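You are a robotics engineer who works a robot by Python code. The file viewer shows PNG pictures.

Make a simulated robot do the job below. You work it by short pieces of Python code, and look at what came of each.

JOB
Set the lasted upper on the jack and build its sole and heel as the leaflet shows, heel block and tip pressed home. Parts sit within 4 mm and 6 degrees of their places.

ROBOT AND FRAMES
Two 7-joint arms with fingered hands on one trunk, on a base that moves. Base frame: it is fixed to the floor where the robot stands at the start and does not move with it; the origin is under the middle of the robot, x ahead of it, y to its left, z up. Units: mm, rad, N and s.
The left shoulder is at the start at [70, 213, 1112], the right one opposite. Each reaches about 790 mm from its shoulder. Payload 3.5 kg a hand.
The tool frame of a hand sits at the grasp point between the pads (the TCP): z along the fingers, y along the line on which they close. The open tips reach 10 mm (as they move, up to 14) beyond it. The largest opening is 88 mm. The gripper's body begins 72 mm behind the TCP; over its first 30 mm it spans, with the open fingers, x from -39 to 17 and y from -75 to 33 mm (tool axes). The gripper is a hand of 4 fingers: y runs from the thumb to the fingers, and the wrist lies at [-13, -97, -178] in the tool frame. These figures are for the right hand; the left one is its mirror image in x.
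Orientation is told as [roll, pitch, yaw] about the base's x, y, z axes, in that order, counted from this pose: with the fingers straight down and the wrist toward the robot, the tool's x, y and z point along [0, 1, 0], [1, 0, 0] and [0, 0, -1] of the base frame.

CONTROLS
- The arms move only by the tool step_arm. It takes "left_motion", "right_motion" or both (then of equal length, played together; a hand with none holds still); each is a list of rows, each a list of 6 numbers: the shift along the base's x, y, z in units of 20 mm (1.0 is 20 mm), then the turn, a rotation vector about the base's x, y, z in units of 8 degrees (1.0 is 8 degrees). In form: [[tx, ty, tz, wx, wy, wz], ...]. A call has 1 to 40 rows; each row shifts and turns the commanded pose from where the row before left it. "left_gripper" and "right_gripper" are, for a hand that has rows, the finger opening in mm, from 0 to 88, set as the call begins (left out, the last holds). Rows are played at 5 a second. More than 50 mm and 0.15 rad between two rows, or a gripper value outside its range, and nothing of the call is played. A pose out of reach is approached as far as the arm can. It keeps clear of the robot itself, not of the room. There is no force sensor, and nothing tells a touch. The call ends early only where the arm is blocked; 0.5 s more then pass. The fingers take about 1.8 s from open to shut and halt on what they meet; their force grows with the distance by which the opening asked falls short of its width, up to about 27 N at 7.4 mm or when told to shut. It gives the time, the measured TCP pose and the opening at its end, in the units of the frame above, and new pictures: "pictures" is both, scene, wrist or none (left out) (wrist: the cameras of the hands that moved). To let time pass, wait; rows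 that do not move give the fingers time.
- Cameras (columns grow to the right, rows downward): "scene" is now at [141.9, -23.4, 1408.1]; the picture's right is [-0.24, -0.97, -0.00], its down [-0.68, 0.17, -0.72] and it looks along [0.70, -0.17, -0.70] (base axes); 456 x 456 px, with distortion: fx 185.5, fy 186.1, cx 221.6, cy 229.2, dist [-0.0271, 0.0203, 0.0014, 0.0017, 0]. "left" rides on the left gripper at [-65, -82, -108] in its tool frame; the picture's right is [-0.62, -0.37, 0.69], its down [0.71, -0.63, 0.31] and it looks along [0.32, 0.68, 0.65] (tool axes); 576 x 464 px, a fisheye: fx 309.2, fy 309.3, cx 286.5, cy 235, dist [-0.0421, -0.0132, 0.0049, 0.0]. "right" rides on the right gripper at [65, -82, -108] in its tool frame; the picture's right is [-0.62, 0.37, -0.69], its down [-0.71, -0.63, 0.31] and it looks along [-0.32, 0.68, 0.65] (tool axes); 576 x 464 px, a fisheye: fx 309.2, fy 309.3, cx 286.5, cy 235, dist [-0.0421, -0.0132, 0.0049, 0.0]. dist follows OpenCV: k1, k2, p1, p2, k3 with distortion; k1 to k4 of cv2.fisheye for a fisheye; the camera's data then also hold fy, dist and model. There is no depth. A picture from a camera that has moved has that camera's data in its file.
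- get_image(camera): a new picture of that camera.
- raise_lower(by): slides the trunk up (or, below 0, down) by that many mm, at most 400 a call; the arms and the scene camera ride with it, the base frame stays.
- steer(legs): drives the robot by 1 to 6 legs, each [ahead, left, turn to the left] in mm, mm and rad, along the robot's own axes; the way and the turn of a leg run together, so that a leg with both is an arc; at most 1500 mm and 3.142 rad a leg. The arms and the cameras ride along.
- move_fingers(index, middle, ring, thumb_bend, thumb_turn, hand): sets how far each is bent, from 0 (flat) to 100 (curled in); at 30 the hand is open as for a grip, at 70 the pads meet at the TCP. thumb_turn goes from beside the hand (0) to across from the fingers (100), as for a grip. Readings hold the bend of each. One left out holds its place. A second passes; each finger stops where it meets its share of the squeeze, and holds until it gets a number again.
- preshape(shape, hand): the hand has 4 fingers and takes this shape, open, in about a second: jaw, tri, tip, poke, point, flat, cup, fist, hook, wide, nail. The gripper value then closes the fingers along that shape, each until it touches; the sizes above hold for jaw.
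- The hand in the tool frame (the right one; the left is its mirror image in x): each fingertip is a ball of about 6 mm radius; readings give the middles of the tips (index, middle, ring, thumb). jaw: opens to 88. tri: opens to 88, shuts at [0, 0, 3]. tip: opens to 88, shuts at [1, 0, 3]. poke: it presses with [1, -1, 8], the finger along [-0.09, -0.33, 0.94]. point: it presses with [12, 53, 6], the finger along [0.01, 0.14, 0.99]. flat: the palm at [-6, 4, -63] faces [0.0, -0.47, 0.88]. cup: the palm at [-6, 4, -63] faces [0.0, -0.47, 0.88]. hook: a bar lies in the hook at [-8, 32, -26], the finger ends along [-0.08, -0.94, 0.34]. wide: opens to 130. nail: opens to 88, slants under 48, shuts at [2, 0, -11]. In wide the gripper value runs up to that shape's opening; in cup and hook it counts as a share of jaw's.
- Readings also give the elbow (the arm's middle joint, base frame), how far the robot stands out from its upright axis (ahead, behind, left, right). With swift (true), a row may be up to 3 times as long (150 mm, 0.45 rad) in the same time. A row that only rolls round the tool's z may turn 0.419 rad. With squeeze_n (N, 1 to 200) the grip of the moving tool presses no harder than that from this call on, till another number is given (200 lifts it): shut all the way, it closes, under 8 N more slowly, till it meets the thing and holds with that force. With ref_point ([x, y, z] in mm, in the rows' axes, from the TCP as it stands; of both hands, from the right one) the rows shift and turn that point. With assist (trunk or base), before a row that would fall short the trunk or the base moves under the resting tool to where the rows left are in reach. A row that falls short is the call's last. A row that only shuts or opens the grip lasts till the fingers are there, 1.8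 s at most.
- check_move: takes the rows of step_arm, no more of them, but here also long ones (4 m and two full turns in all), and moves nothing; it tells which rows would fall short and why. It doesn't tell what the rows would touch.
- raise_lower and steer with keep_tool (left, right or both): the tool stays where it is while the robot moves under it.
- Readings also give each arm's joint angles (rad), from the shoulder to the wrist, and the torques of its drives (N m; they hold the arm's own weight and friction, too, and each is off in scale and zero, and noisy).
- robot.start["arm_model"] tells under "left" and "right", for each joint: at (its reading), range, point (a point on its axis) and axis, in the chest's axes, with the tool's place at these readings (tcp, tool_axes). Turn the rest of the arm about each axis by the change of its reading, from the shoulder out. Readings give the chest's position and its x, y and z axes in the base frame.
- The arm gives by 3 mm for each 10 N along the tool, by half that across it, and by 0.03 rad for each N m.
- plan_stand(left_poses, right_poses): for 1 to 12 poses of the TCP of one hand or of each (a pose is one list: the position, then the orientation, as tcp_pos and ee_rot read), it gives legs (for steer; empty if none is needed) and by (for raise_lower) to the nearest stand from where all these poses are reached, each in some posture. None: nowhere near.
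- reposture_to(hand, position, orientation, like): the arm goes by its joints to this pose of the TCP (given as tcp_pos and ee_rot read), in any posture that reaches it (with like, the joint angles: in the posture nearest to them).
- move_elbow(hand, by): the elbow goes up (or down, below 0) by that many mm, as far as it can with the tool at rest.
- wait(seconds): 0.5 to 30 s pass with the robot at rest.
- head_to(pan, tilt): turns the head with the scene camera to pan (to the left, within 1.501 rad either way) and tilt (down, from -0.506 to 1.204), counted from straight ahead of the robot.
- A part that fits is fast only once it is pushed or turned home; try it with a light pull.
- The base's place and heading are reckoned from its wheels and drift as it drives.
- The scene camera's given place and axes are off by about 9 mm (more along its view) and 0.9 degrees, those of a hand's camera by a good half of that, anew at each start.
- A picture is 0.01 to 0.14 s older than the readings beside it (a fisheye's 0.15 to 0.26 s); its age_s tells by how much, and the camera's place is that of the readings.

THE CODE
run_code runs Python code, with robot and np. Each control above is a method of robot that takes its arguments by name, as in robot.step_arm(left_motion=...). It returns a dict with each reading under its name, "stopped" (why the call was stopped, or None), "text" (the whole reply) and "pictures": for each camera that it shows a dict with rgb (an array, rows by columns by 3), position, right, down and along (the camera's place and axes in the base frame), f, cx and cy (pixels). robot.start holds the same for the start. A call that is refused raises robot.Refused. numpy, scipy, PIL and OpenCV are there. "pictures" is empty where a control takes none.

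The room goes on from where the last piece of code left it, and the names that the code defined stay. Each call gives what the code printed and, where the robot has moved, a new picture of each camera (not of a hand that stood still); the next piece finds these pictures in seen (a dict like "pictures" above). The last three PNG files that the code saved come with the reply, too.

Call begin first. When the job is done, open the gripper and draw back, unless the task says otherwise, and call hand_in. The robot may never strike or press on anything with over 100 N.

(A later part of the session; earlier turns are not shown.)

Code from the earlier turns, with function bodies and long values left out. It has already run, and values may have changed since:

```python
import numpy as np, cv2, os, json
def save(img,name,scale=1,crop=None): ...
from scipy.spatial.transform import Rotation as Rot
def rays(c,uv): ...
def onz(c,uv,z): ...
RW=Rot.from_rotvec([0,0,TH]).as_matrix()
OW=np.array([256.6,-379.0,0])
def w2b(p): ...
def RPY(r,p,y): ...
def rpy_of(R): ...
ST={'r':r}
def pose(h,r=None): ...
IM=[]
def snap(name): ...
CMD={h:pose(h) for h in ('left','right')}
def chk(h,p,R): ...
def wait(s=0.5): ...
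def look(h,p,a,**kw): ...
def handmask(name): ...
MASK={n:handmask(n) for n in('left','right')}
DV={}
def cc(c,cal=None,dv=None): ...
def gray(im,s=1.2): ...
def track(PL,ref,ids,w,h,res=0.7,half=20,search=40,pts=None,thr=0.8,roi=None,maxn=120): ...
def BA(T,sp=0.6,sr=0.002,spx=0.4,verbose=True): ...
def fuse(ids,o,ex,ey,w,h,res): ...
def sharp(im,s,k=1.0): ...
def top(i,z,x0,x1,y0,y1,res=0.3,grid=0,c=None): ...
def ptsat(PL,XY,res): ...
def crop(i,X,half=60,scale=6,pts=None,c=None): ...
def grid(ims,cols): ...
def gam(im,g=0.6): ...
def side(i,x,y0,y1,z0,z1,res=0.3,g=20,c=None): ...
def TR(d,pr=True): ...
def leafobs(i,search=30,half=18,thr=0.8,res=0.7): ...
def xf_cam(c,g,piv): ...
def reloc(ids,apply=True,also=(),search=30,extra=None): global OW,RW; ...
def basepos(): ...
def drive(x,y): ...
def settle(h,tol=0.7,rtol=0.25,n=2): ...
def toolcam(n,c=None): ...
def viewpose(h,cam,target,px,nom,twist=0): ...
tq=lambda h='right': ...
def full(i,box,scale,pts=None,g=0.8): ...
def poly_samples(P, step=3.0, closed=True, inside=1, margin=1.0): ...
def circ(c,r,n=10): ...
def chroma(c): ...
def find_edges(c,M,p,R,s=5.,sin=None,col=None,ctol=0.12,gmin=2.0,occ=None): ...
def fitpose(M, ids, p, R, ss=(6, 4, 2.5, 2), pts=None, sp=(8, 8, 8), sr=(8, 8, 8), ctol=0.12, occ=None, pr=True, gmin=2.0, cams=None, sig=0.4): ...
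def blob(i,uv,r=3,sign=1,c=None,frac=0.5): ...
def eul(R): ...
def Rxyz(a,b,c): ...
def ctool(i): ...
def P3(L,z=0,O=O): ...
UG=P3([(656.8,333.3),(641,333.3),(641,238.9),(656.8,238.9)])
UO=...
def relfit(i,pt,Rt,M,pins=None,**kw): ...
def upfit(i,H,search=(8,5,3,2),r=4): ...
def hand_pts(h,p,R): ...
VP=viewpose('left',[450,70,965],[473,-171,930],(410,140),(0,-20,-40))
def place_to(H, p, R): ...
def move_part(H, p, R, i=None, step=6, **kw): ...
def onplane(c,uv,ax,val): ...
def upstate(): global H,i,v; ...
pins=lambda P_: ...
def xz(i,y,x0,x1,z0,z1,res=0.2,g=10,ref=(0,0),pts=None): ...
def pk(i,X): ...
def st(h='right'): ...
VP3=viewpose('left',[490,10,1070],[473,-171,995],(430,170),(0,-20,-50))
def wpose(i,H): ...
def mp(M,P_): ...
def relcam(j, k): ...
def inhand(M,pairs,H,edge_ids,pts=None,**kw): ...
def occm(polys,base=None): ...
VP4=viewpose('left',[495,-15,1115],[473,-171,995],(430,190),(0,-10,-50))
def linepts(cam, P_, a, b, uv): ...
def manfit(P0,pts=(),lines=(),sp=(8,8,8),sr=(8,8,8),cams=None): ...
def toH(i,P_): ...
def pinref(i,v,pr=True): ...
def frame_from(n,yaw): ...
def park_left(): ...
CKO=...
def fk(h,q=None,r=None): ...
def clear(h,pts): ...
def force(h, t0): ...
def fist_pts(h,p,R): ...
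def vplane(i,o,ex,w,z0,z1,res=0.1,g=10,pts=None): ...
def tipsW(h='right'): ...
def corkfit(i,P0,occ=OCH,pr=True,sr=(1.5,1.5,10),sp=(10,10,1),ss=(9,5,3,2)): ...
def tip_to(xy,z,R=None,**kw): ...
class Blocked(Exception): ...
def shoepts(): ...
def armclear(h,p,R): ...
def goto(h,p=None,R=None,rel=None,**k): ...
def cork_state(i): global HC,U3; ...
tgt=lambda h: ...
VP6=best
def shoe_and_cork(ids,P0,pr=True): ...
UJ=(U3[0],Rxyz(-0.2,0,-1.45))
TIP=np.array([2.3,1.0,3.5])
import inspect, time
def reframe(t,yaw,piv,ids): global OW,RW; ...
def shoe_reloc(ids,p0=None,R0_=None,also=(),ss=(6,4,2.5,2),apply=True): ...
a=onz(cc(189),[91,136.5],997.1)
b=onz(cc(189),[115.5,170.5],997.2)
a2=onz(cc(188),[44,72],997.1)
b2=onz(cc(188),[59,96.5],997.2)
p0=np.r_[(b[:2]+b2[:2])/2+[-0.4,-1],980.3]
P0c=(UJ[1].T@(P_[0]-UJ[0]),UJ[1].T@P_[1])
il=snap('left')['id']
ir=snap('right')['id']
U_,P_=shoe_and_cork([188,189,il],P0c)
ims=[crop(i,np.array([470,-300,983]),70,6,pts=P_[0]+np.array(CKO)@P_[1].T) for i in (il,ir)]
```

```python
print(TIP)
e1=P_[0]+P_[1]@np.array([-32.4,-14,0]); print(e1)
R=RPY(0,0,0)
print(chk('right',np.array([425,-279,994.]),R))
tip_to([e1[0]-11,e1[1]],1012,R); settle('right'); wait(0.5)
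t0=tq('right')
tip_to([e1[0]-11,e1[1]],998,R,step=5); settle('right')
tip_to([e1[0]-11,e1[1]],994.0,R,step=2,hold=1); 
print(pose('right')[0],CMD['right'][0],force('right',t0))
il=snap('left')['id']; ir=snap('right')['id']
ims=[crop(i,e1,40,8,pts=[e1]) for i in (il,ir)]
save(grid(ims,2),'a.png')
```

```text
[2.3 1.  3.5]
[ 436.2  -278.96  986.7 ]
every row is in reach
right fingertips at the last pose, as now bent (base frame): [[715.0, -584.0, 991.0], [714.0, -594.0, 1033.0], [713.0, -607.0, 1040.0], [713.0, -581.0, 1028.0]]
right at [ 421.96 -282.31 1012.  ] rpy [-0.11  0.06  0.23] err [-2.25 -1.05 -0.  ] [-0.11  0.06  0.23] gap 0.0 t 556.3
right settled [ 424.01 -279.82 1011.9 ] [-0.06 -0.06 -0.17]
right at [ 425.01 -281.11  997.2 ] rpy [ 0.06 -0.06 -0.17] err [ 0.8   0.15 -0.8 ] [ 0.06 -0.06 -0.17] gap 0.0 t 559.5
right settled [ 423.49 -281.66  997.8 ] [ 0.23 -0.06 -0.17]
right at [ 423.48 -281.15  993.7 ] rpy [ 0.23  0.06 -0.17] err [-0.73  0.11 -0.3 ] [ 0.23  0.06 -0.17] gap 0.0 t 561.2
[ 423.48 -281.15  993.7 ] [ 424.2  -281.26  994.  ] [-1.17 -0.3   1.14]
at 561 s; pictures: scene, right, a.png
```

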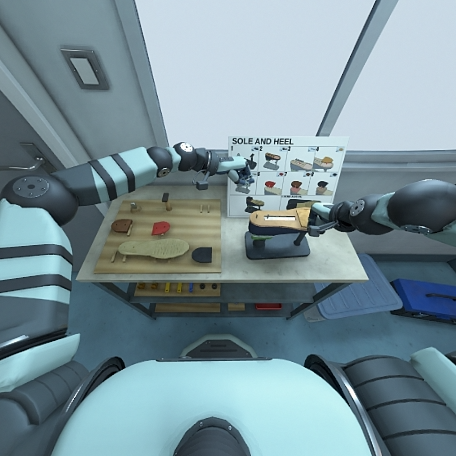

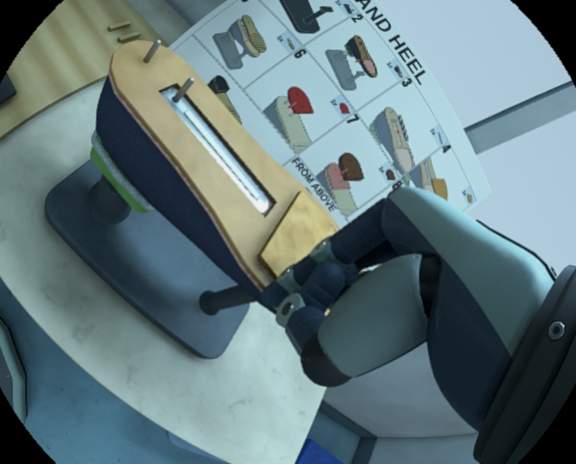

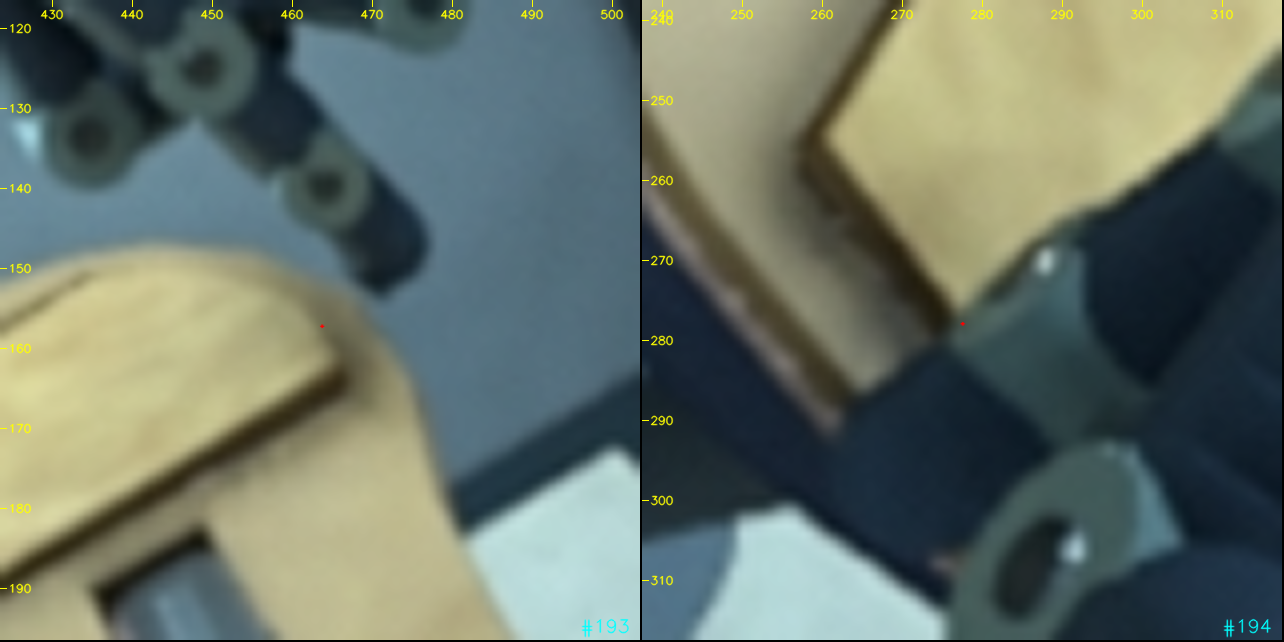

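```python
goto('right',rel=[4.5,0,0],step=2,hold=1); 
t0=tq('right'); ims=[]
for k in range(3):
    goto('right',rel=[0,0,-1],step=1,hold=1,quiet=True); F=force('right',t0); print(pose('right')[0],CMD['right'][0],F)
    il=snap('left')['id']; ims.append(crop(il,e1,20,12,pts=[e1]))
    if F[2]>2.5: break
save(grid(ims,3),'a.png')
```

```text
right at [ 429.03 -281.31  995.4 ] rpy [ 0.23 -0.06 -0.17] err [ 0.33 -0.05  1.4 ] [ 0.23 -0.06 -0.17] gap 0.0 t 562.2
[ 428.13 -281.25  993.1 ] [ 428.7  -281.26  993.  ] [-0.59 -0.07  0.59]
[ 426.99 -282.58  992.3 ] [ 428.7  -281.26  992.  ] [ 0.47 -0.    0.8 ]
[ 427.32 -281.21  992.8 ] [ 428.7  -281.26  991.  ] [-0.53 -0.23  1.02]
at 564 s; pictures: scene, right, a.png
```

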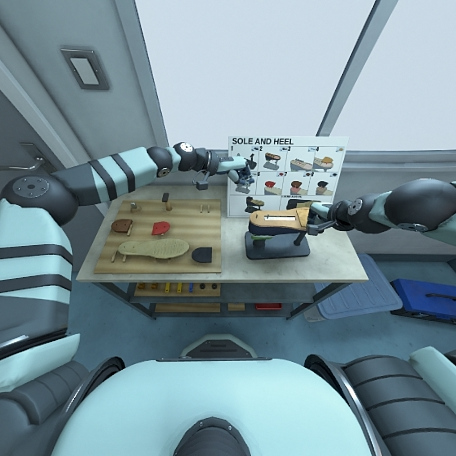

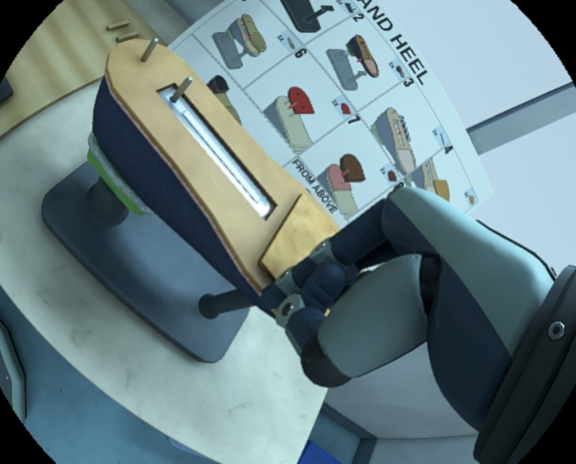

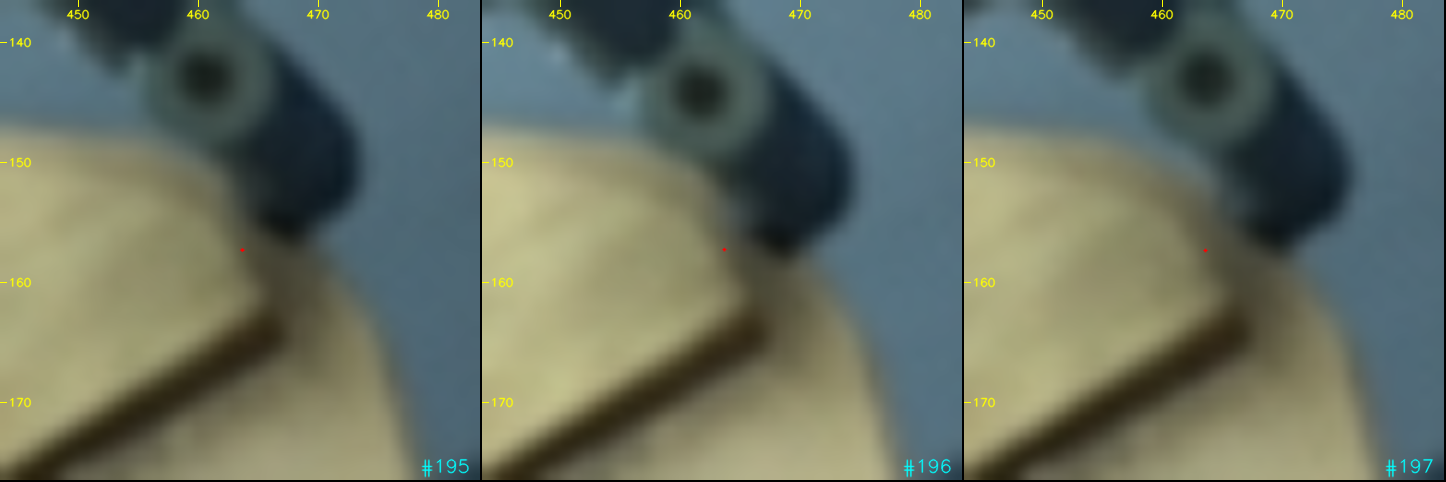

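```python
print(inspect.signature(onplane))
c=cc(197); d=rays(c,[469.3,151.3])[0] if np.ndim(rays(c,[469.3,151.3]))==2 else rays(c,[469.3,151.3])
for y in (-279.7,):
    s=(y-c['position'][1])/d[1]; print(c['position']+s*d, s)
Uo=U_[0]+np.array(UO)@U_[1].T
pm,Rm=pose('right'); tipk=pm+Rm@np.array([1.5,-.2,2.6]); print(tipk)
save(crop(197,e1,40,12,pts=np.vstack([Uo,[tipk],P_[0]+np.array(CKO)@P_[1].T])),'a.png')
```

```text
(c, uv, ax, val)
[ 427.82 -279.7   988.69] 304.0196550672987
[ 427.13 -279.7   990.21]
at 564 s; pictures: a.png
```

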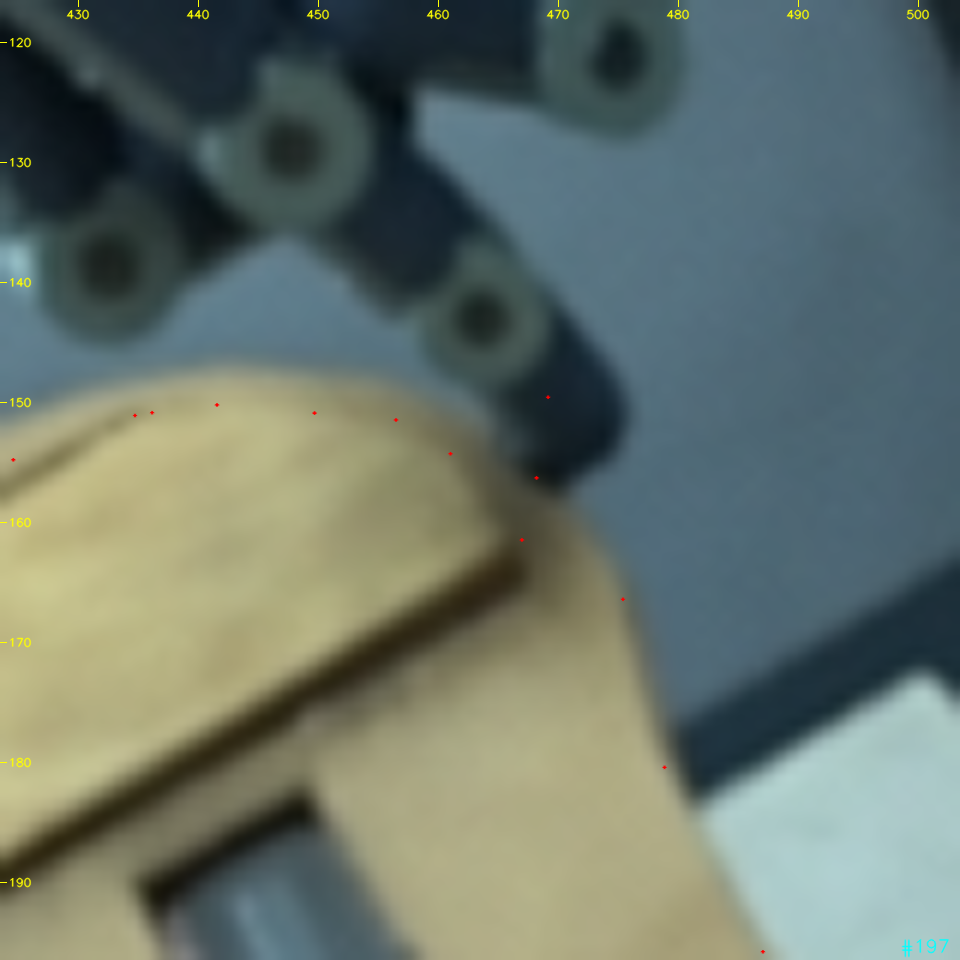

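```python
def ballv(i,uv,y=None,x=None):
    c=cc(i); d=np.ravel(rays(c,uv)); s=(y-c['position'][1])/d[1] if y is not None else (x-c['position'][0])/d[0]; return c['position']+s*d
ims=[crop(197,e1,45,6,pts=[e1])]
t0=tq('right')
goto('right',[431.2,-281.26,992.3],step=1.5,hold=1); print(force('right',t0)); il=snap('left')['id']; ims.append(crop(il,e1,45,6,pts=[e1]))
goto('right',[432.8,-281.26,992.3],step=1.5,hold=1); print(force('right',t0)); il=snap('left')['id']; ims.append(crop(il,e1,45,6,pts=[e1]))
U2,P2=shoe_and_cork([il],(U_[1].T@(P_[0]-U_[0]),U_[1].T@P_[1]))
save(grid(ims,3),'a.png')
```

```text
right at [ 429.99 -281.07  992.  ] rpy [ 0.23 -0.06 -0.17] err [-1.21  0.19 -0.3 ] [ 0.23 -0.06 -0.17] gap 0.0 t 565.0
[-1.01  0.73 -0.76]
right at [ 431.46 -281.94  993.3 ] rpy [ 0.23 -0.06 -0.17] err [-1.34 -0.68  1.  ] [ 0.23 -0.06 -0.17] gap 0.0 t 565.8
[ 0.7  -0.07  0.98]
fit p [ 473.43 -170.92  980.86] rot [ 1.61  0.83 -0.83] sd [0.04 0.24 0.19 0.06 0.23 0.05] {199: (240, 0.4)}
fit p [ 469.73 -264.03  985.62] rot [3.01 0.77 0.71] sd [0.18 0.8  0.35 0.11 0.2  0.31] {199: (95, 0.08)}
corner offsets in shoe frame
 [[-2.93  3.17  7.34]
 [-2.24  3.31  6.73]
 [-1.46  3.25  6.04]
 [-0.72  3.    5.37]
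 [-0.71  1.95  5.37]
 [-1.44  1.62  6.02]
 [-2.22  1.44  6.72]
 [-2.91  1.47  7.33]]
at 566 s; pictures: scene, right, a.png
```

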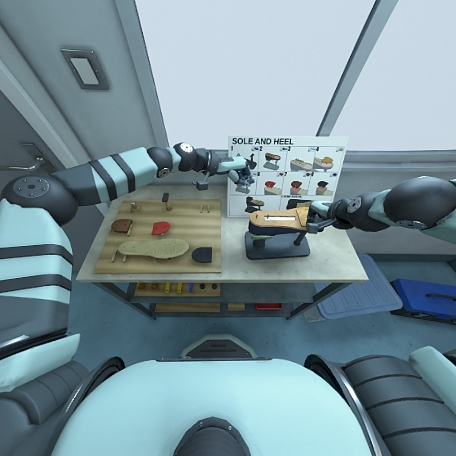

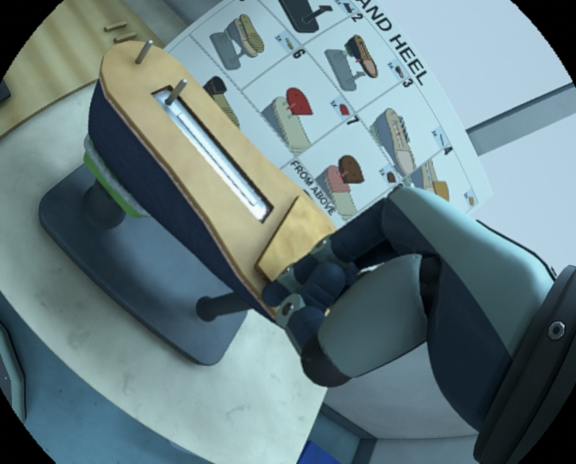

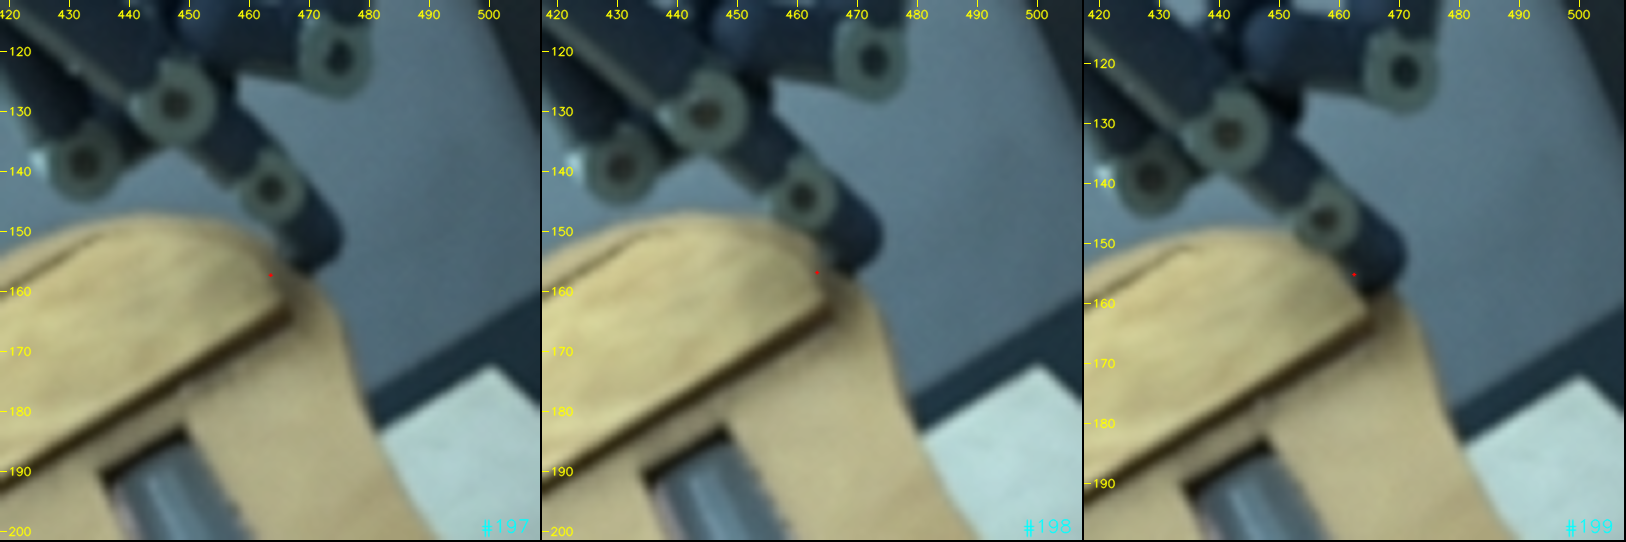

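```python
X=np.array([470,-265,984.])
ims=[crop(197,X,50,6),crop(199,X,50,6)]
goto('right',[434.4,-281.26,992.3],step=1.5,hold=1); print(force('right',t0)); il=snap('left')['id']; ims.append(crop(il,X,50,6))
U2,P2=shoe_and_cork([il],(U_[1].T@(P_[0]-U_[0]),U_[1].T@P_[1]))
save(grid(ims,3),'a.png')
```

```text
right at [ 433.33 -282.87  993.4 ] rpy [ 0.23 -0.06 -0.17] err [-1.07 -1.61  1.1 ] [ 0.23 -0.06 -0.17] gap 0.0 t 566.9
[ 1.34  0.37 -1.02]
fit p [ 473.29 -170.56  980.98] rot [ 1.83  0.42 -0.86] sd [0.04 0.24 0.19 0.06 0.23 0.05] {200: (242, 0.4)}
fit p [ 470.65 -264.82  985.25] rot [ 2.92  0.85 -0.08] sd [0.17 0.76 0.33 0.11 0.19 0.3 ] {200: (99, 0.08)}
corner offsets in shoe frame
 [[-1.77  1.62  7.01]
 [-1.44  1.69  6.49]
 [-1.06  1.66  5.97]
 [-0.7   1.53  5.53]
 [-0.69  1.02  5.84]
 [-1.05  0.85  6.46]
 [-1.43  0.77  7.05]
 [-1.76  0.78  7.52]]
at 567 s; pictures: scene, a.png
```

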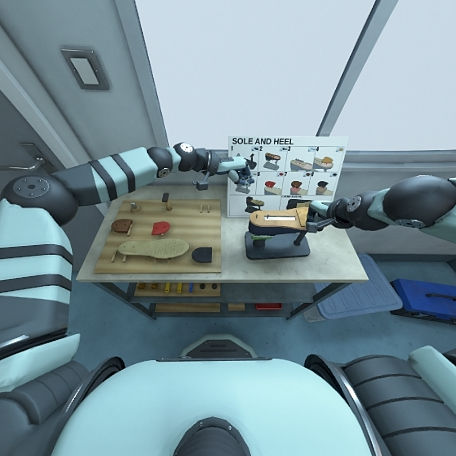

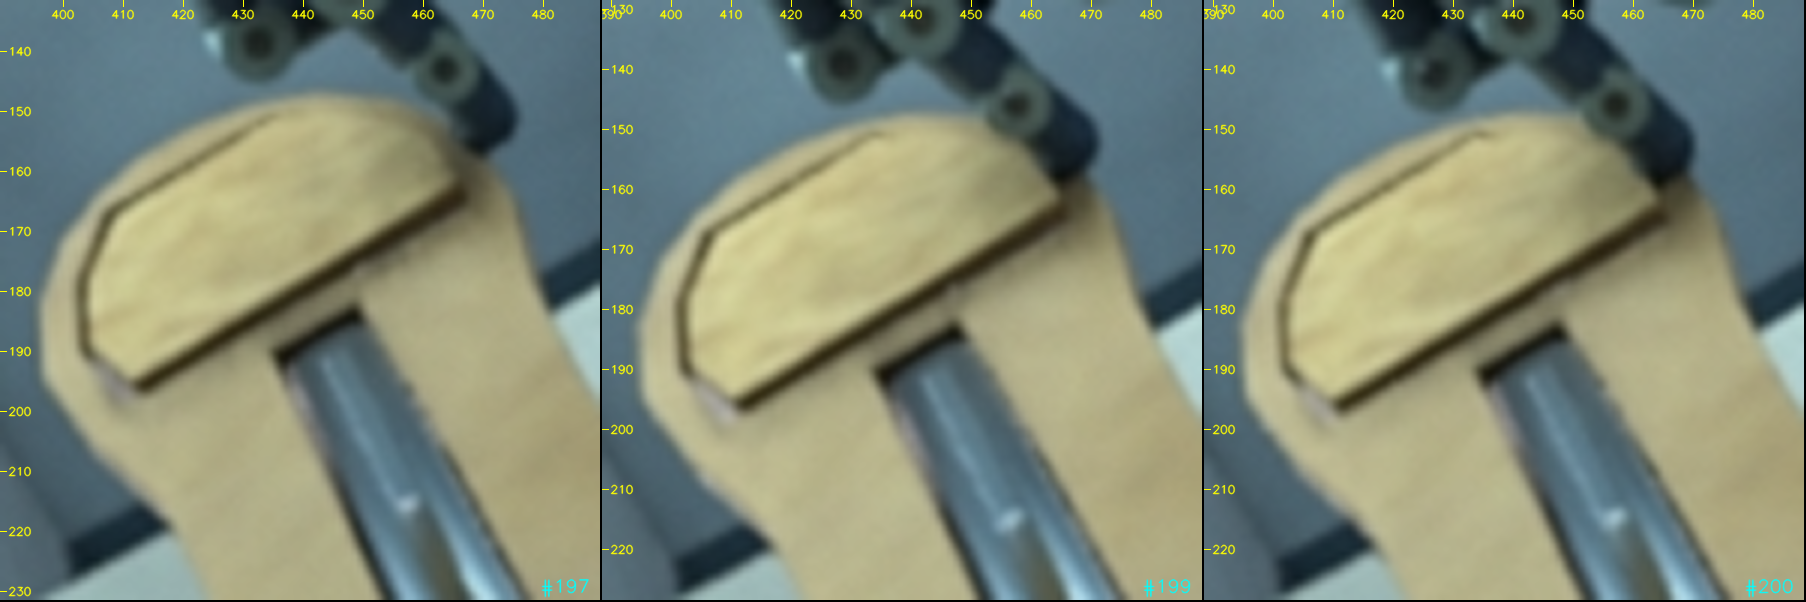

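```python
goto('right',[435.7,-281.26,992.3],step=1.5,hold=1); print(force('right',t0))
goto('right',rel=[-3,0,3],step=3,quiet=True); goto('right',rel=[0,0,25],quiet=True)
goto('right',[465,-330,1050],hold=1); wait(0.5)
il=snap('left')['id']; ir=snap('right')['id']
U_,P_=shoe_and_cork([il,ir],(U2[1].T@(P2[0]-U2[0]),U2[1].T@P2[1]))
ims=[crop(i,np.array([470,-300,983]),70,6,pts=P_[0]+np.array(CKO)@P_[1].T) for i in (il,ir)]
save(grid(ims,2),'a.png')
```

```text
right at [ 435.06 -282.26  992.3 ] rpy [ 0.23 -0.06 -0.17] err [-0.64 -1.   -0.  ] [ 0.23 -0.06 -0.17] gap 0.0 t 567.8
[ 0.21 -0.17  2.24]
right at [ 464.73 -330.89 1050.1 ] rpy [ 0.23  0.06 -0.17] err [-0.27 -0.89  0.1 ] [ 0.23  0.06 -0.17] gap 0.0 t 570.4
fit p [ 473.45 -173.56  982.58] rot [ 0.39 -0.18 -0.61] sd [0.05 0.08 0.1  0.05 0.11 0.03] {201: (244, 0.4), 202: (232, 0.39)}
fit p [ 472.33 -266.78  989.15] rot [ 3.27  2.15 -1.43] sd [0.08 0.05 0.13 0.12 0.14 0.12] {201: (92, 0.68), 202: (89, 0.11)}
corner offsets in shoe frame
 [[-0.65  1.66  5.93]
 [-1.07  1.63  4.47]
 [-1.55  1.71  3.13]
 [-2.    1.89  2.16]
 [-1.96  2.46  3.74]
 [-1.5   2.6   5.59]
 [-1.01  2.64  7.27]
 [-0.59  2.58  8.48]]
at 571 s; pictures: scene, right, a.png
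```

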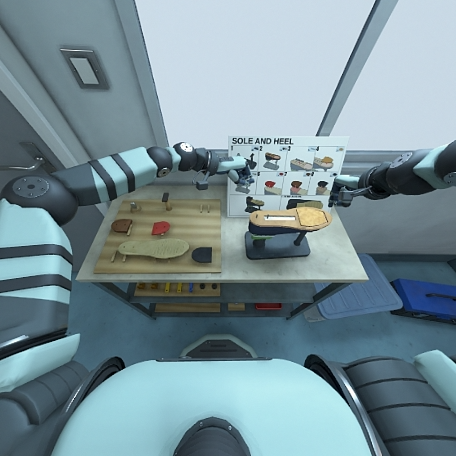

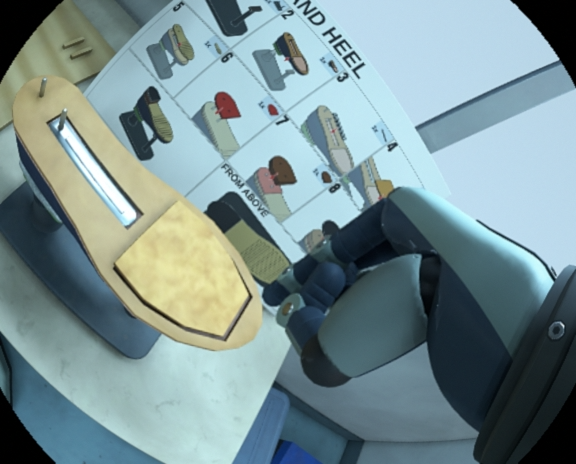

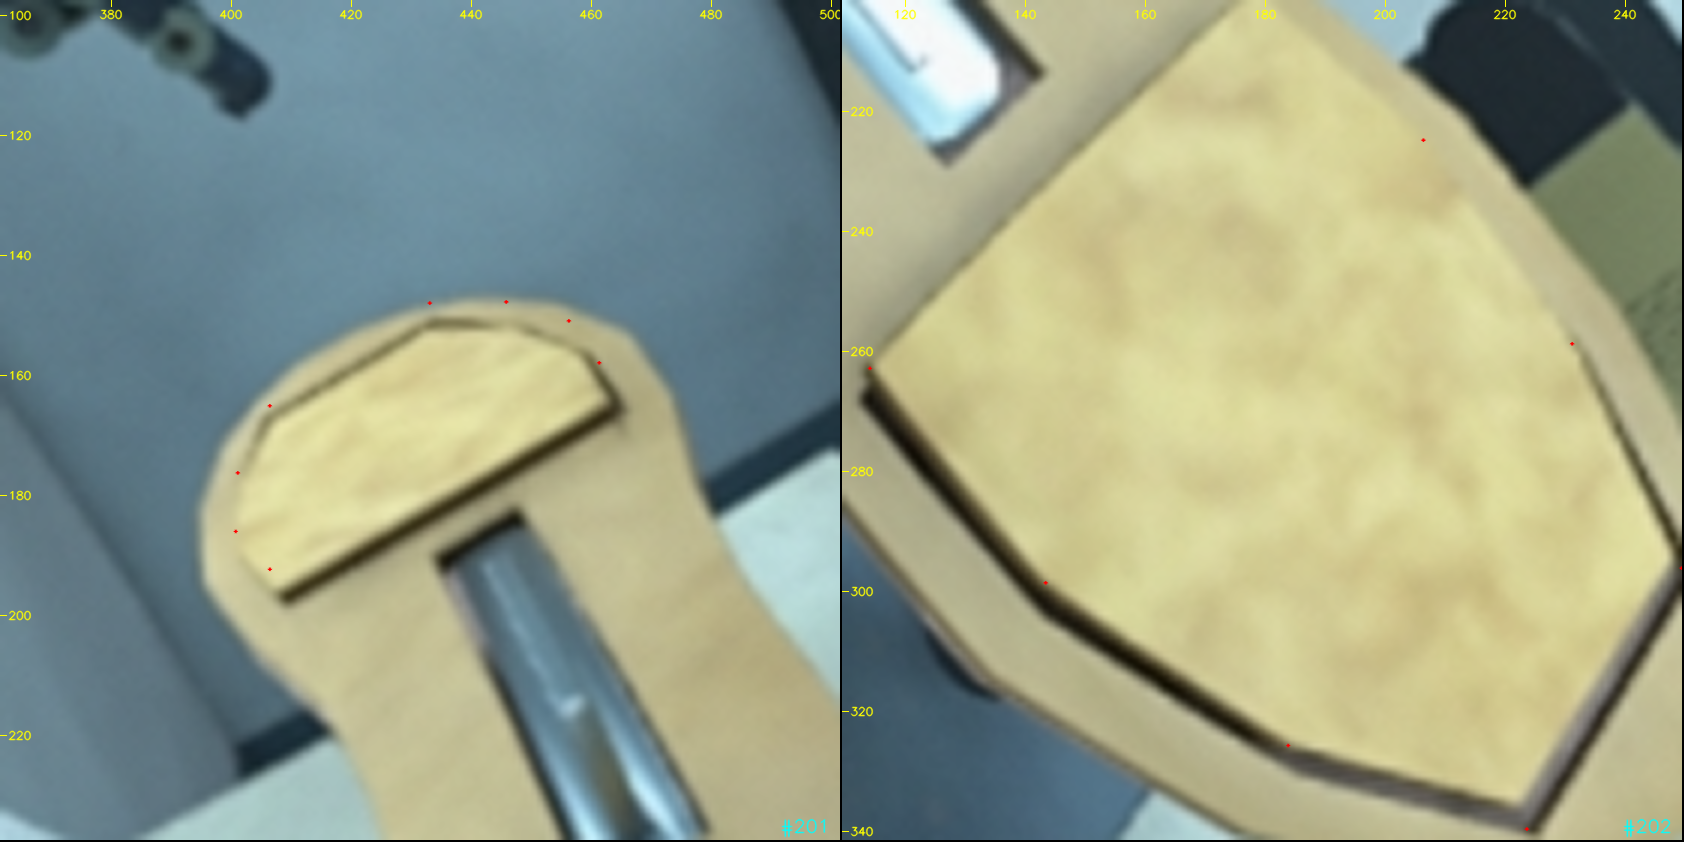

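```python
A=TR({il:(463.5,164),ir:(114.5,262.5)}); print(A)
print(onz(cc(il),[408.5,196.5],984.8),onz(cc(il),[463.5,164],984.8),onz(cc(ir),[114.5,262.5],984.8))
e2=np.array([474,-265.0,984.8])
R=RPY(0,0,0)
tip_to([e2[0],e2[1]+11],1012,R); wait(0.5); t0=tq('right')
tip_to([e2[0],e2[1]+11],996,R,step=4,hold=1); print(force('right',t0))
tip_to([e2[0],e2[1]+11],993,R,step=1.5,hold=1); print(force('right',t0))
il=snap('left')['id']; ir=snap('right')['id']
pm,Rm=pose('right'); tipk=pm+Rm@np.array([1.5,-.2,2.6]); print(tipk)
save(grid([crop(i,e2,45,7,pts=[e2,tipk]) for i in (il,ir)],2),'a.png')
```

```text
[ 442.38 -265.79  984.62] [0.7, 1.2]
[ 442.38 -265.79  984.62]
[ 503.87 -264.29  984.8 ] [ 441.85 -264.64  984.8 ] [ 443.07 -265.99  984.8 ]
right at [ 472.28 -255.77 1012.  ] rpy [ 0.23 -0.06 -0.17] err [-0.72  0.53 -0.  ] [ 0.23 -0.06 -0.17] gap 0.0 t 572.2
right at [ 472.27 -256.99  995.9 ] rpy [ 0.23 -0.06 -0.17] err [-0.73 -0.69 -0.1 ] [ 0.23 -0.06 -0.17] gap 0.0 t 574.0
[ 0.81  0.03 -0.64]
right at [ 472.28 -257.5   993.6 ] rpy [ 0.23 -0.06 -0.17] err [-0.72 -1.2   0.6 ] [ 0.23 -0.06 -0.17] gap 0.0 t 574.7
[-0.68 -0.28  0.58]
[ 472.09 -255.99  991.01]
at 575 s; pictures: scene, right, a.png
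```

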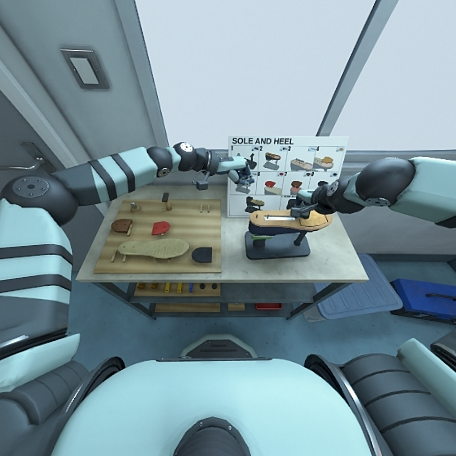

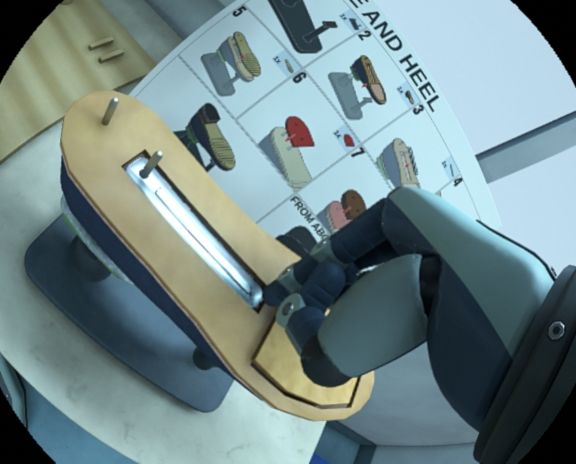

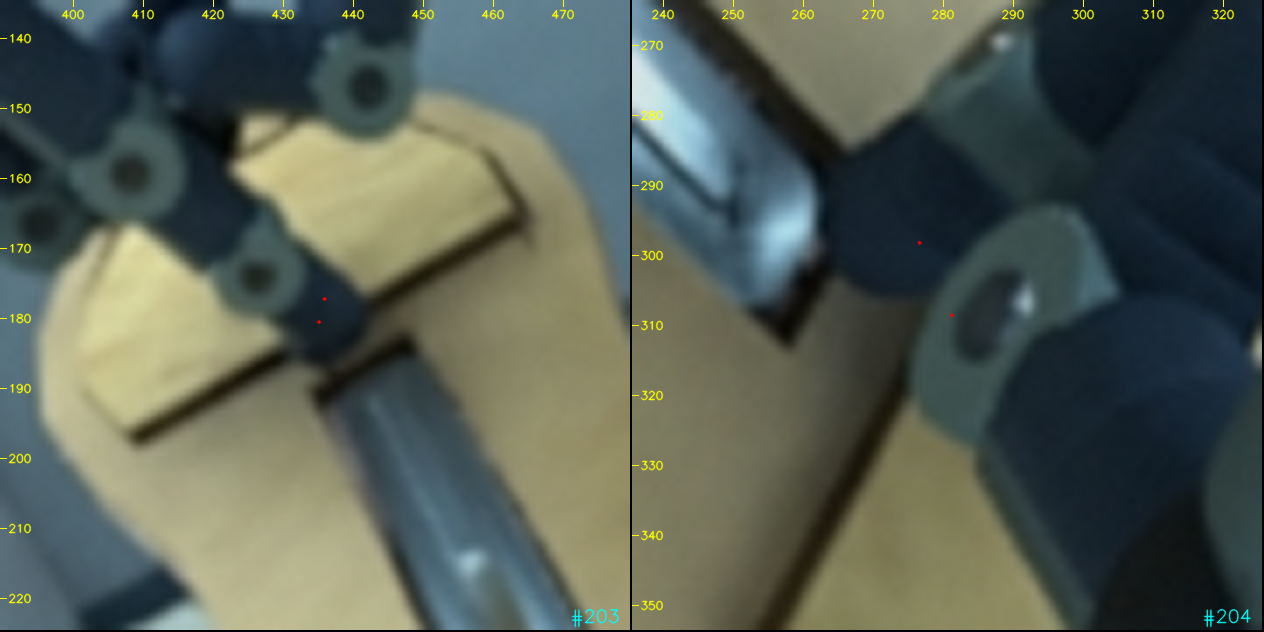

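```python
ims=[]
for y in (-261,-263,-264.5):
    goto('right',[473,y,992.6],step=1.5,hold=1); print(force('right',t0)); il=snap('left')['id']; ir=snap('right')['id']; ims+= [crop(il,e2,45,5),crop(ir,e2,60,3.75)]
save(grid(ims[0::2]+ims[1::2],3),'a.png')
```

```text
right at [ 471.26 -261.58  993.5 ] rpy [ 0.23 -0.06 -0.17] err [-1.74 -0.58  0.9 ] [ 0.23 -0.06 -0.17] gap 0.0 t 575.8
[-0.28 -0.28  0.53]
right at [ 472.45 -262.91  992.9 ] rpy [ 0.23 -0.06 -0.17] err [-0.55  0.09  0.3 ] [ 0.23 -0.06 -0.17] gap 0.0 t 576.7
[0.39 0.11 1.13]
right at [ 470.58 -266.64  994.5 ] rpy [ 0.23 -0.06 -0.17] err [-2.42 -2.14  1.9 ] [ 0.23 -0.06 -0.17] gap 0.0 t 577.1
[ 0.92  0.06 -0.32]
at 577 s; pictures: scene, right, a.png
```

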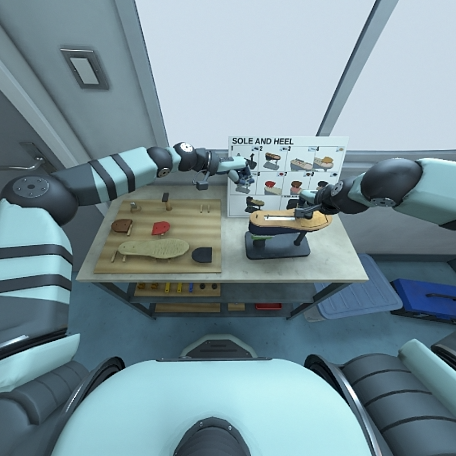

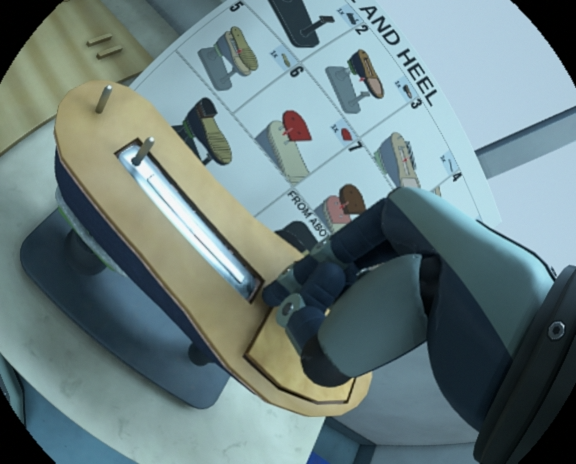

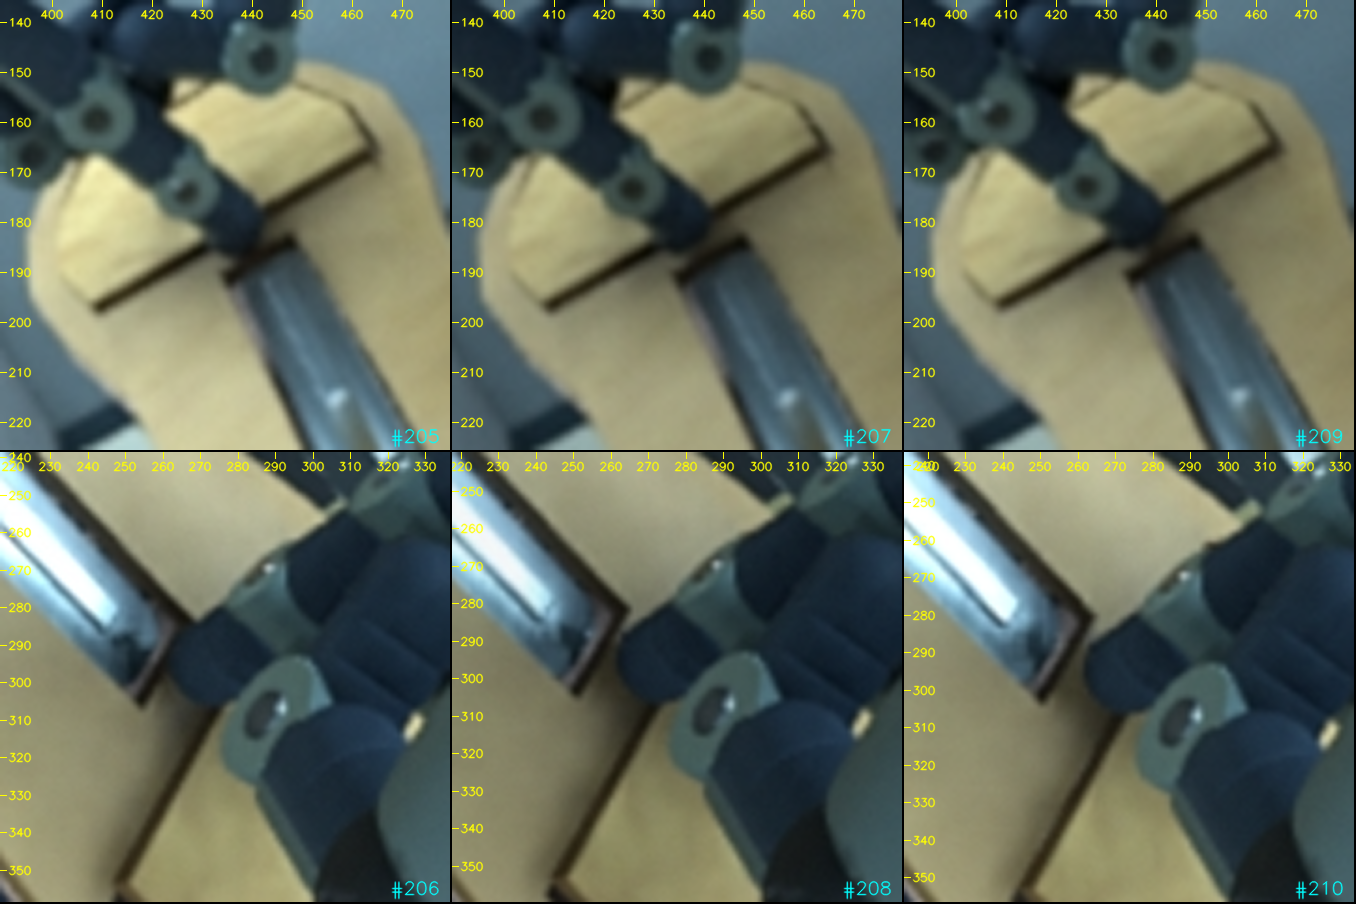

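```python
ims=[]
for y in (-266,-267.5):
    goto('right',[473,y,992.3],step=1.5,hold=1); print(force('right',t0)); il=snap('left')['id']; ir=snap('right')['id']; ims+= [crop(il,e2,45,5),crop(ir,e2,60,3.75)]
save(grid(ims[0::2]+ims[1::2],2),'a.png')
```

```text
right at [ 472.55 -265.26  992.  ] rpy [ 0.23 -0.06 -0.17] err [-0.45  0.74 -0.3 ] [ 0.23 -0.06 -0.17] gap 0.0 t 578.0
[-0.45  0.22  2.8 ]
right at [ 472.55 -266.99  993.1 ] rpy [ 0.23 -0.06 -0.17] err [-0.45  0.51  0.8 ] [ 0.23 -0.06 -0.17] gap 0.0 t 578.4
[0.31 0.44 2.02]
at 578 s; pictures: scene, a.png
```

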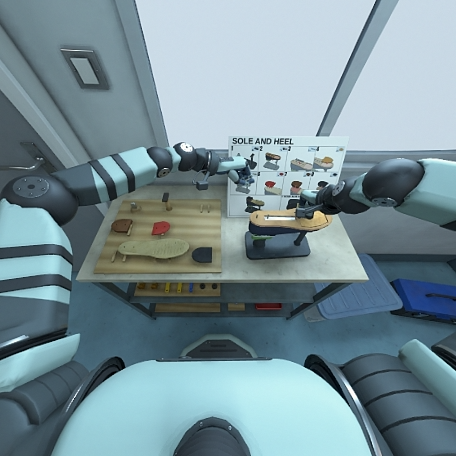

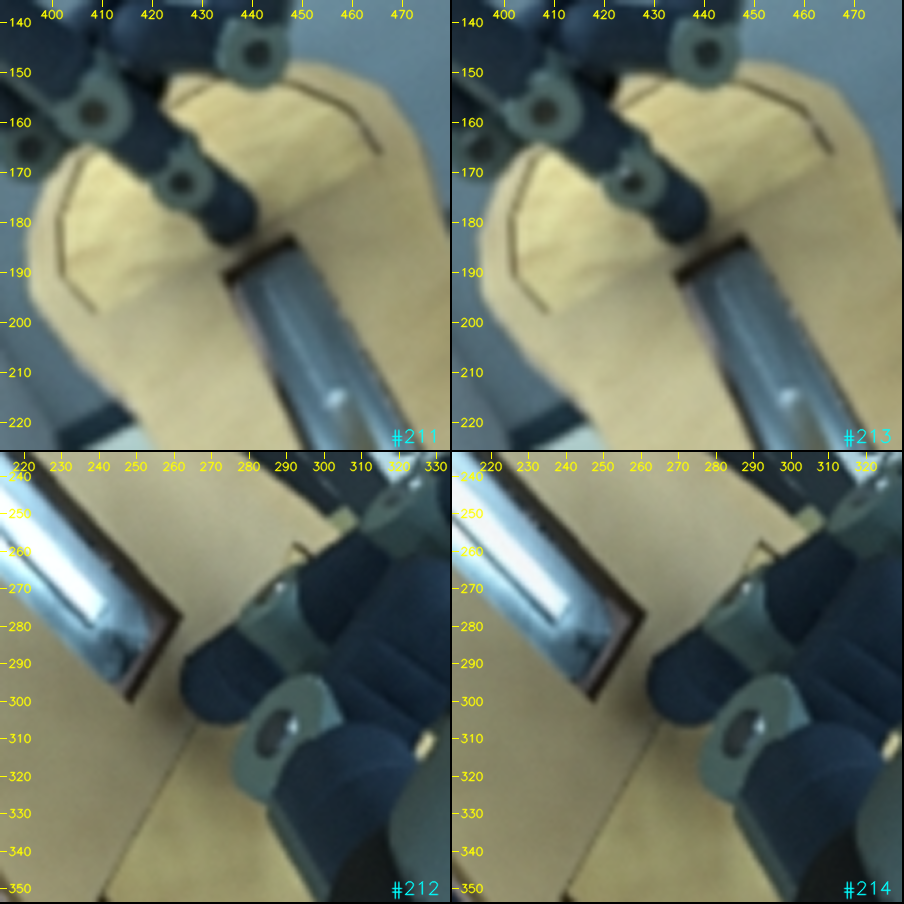

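```python
goto('right',rel=[0,0,30],step=10,quiet=True)
ir=look('right',[475,-340,1050],(0,0,0)); il=snap('left')['id']
ims=[crop(i,np.array([470,-300,981]),75,5.5) for i in (il,ir)]
save(grid(ims,2),'a.png')
U_=shoe_reloc([ir],apply=False)
U_=shoe_reloc([il],apply=False)
```

```text
right at [ 472.8  -341.64 1048.6 ] rpy [ 0.34 -0.06 -0.17] err [-2.2  -1.64 -1.4 ] [ 0.34 -0.06 -0.17] gap 0.0 t 580.7
fit p [ 475.07 -173.35  979.57] rot [-0.48 -0.85 -1.15] sd [0.17 0.1  0.36 0.13 0.23 0.08] {215: (226, 0.27)}
shift [-1.83  0.89] yaw -0.30355158114772307
fit p [ 473.22 -171.07  981.  ] rot [ 1.91 -0.27 -0.77] sd [0.04 0.24 0.19 0.06 0.23 0.05] {216: (243, 0.46)}
shift [ 0.02 -1.39] yaw -0.680266881621592
at 581 s; pictures: scene, right, a.png
```

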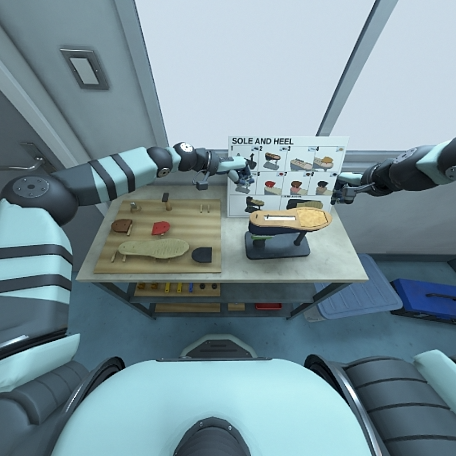

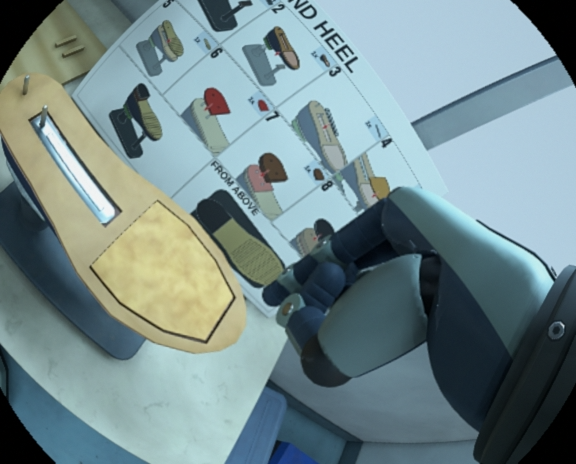

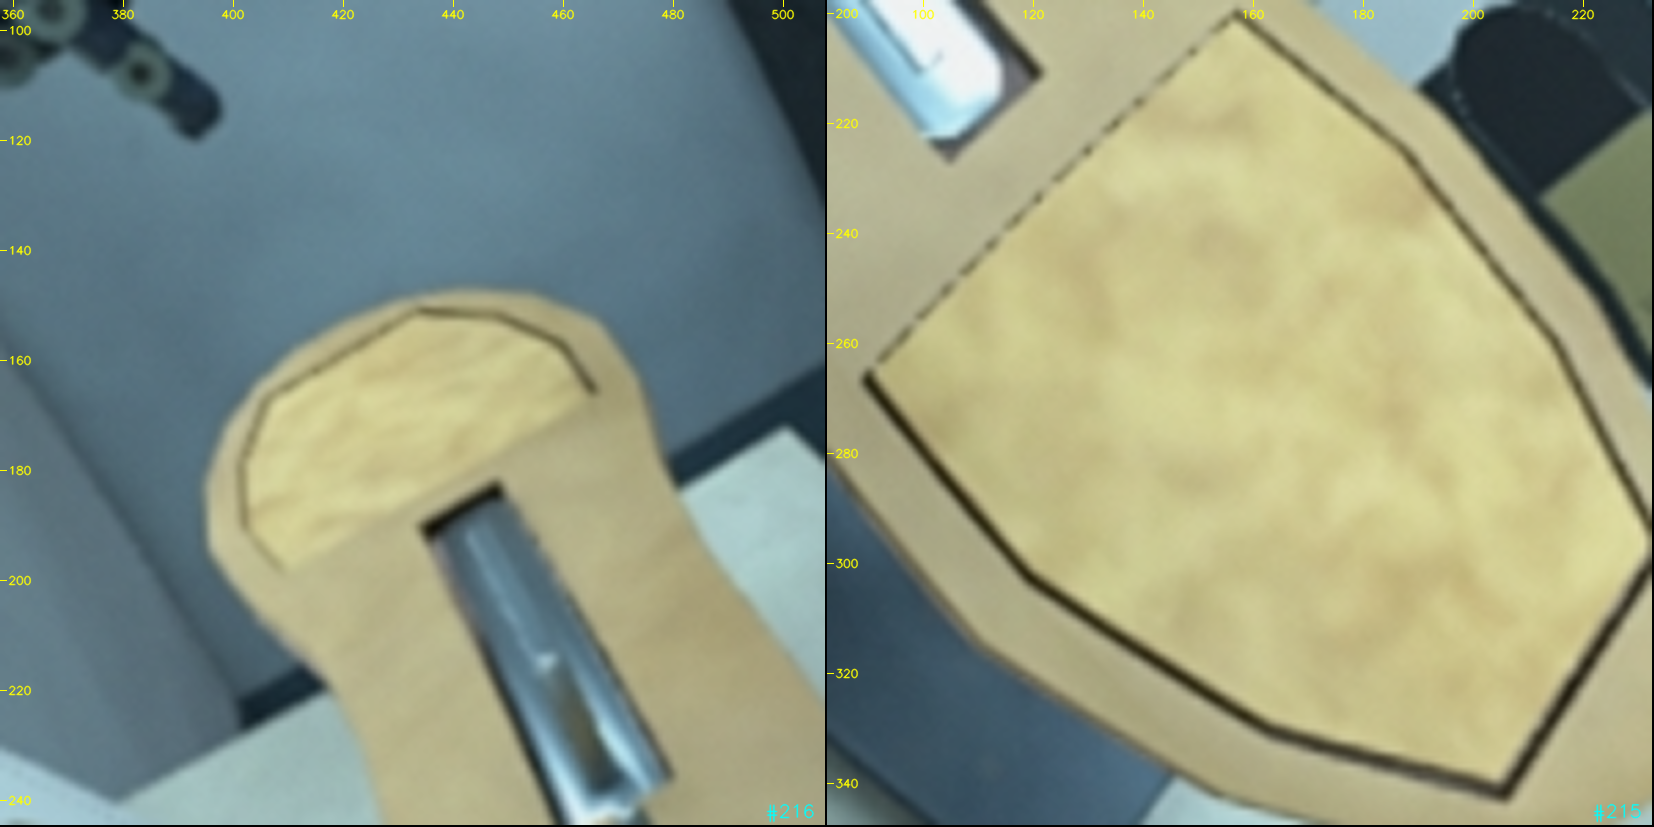

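```python
goto('right',[450,-300,1085],RPY(0,0,0))
ST['r']=robot.preshape(shape='tri',hand='right')
park_left()
p,R=CMD['left']; print(p)
r=drive(5,270)
print(pose('right')[0],pose('left')[0])
print(ST['r']['right_fingertips'],ST['r']['right_finger_gap'])
```

```text
right at [ 448.55 -300.35 1084.2 ] rpy [ 0.11 -0.06 -0.17] err [-1.45 -0.35 -0.8 ] [ 0.11 -0.06 -0.17] gap 0.0 t 582.1
[ 430.    179.75 1090.  ]
base [  1.84 273.92  -0.  ] stopped None
[ 456.07   -8.69 1085.1 ] [ 436.99  468.82 1089.7 ]
[[6.9, 48.4, 2.9], [-7.7, 50.0, 2.6], [-21.1, -6.8, -46.2], [-0.7, -50.0, 1.1]] 81.3
at 592 s; pictures: scene, right, left
```

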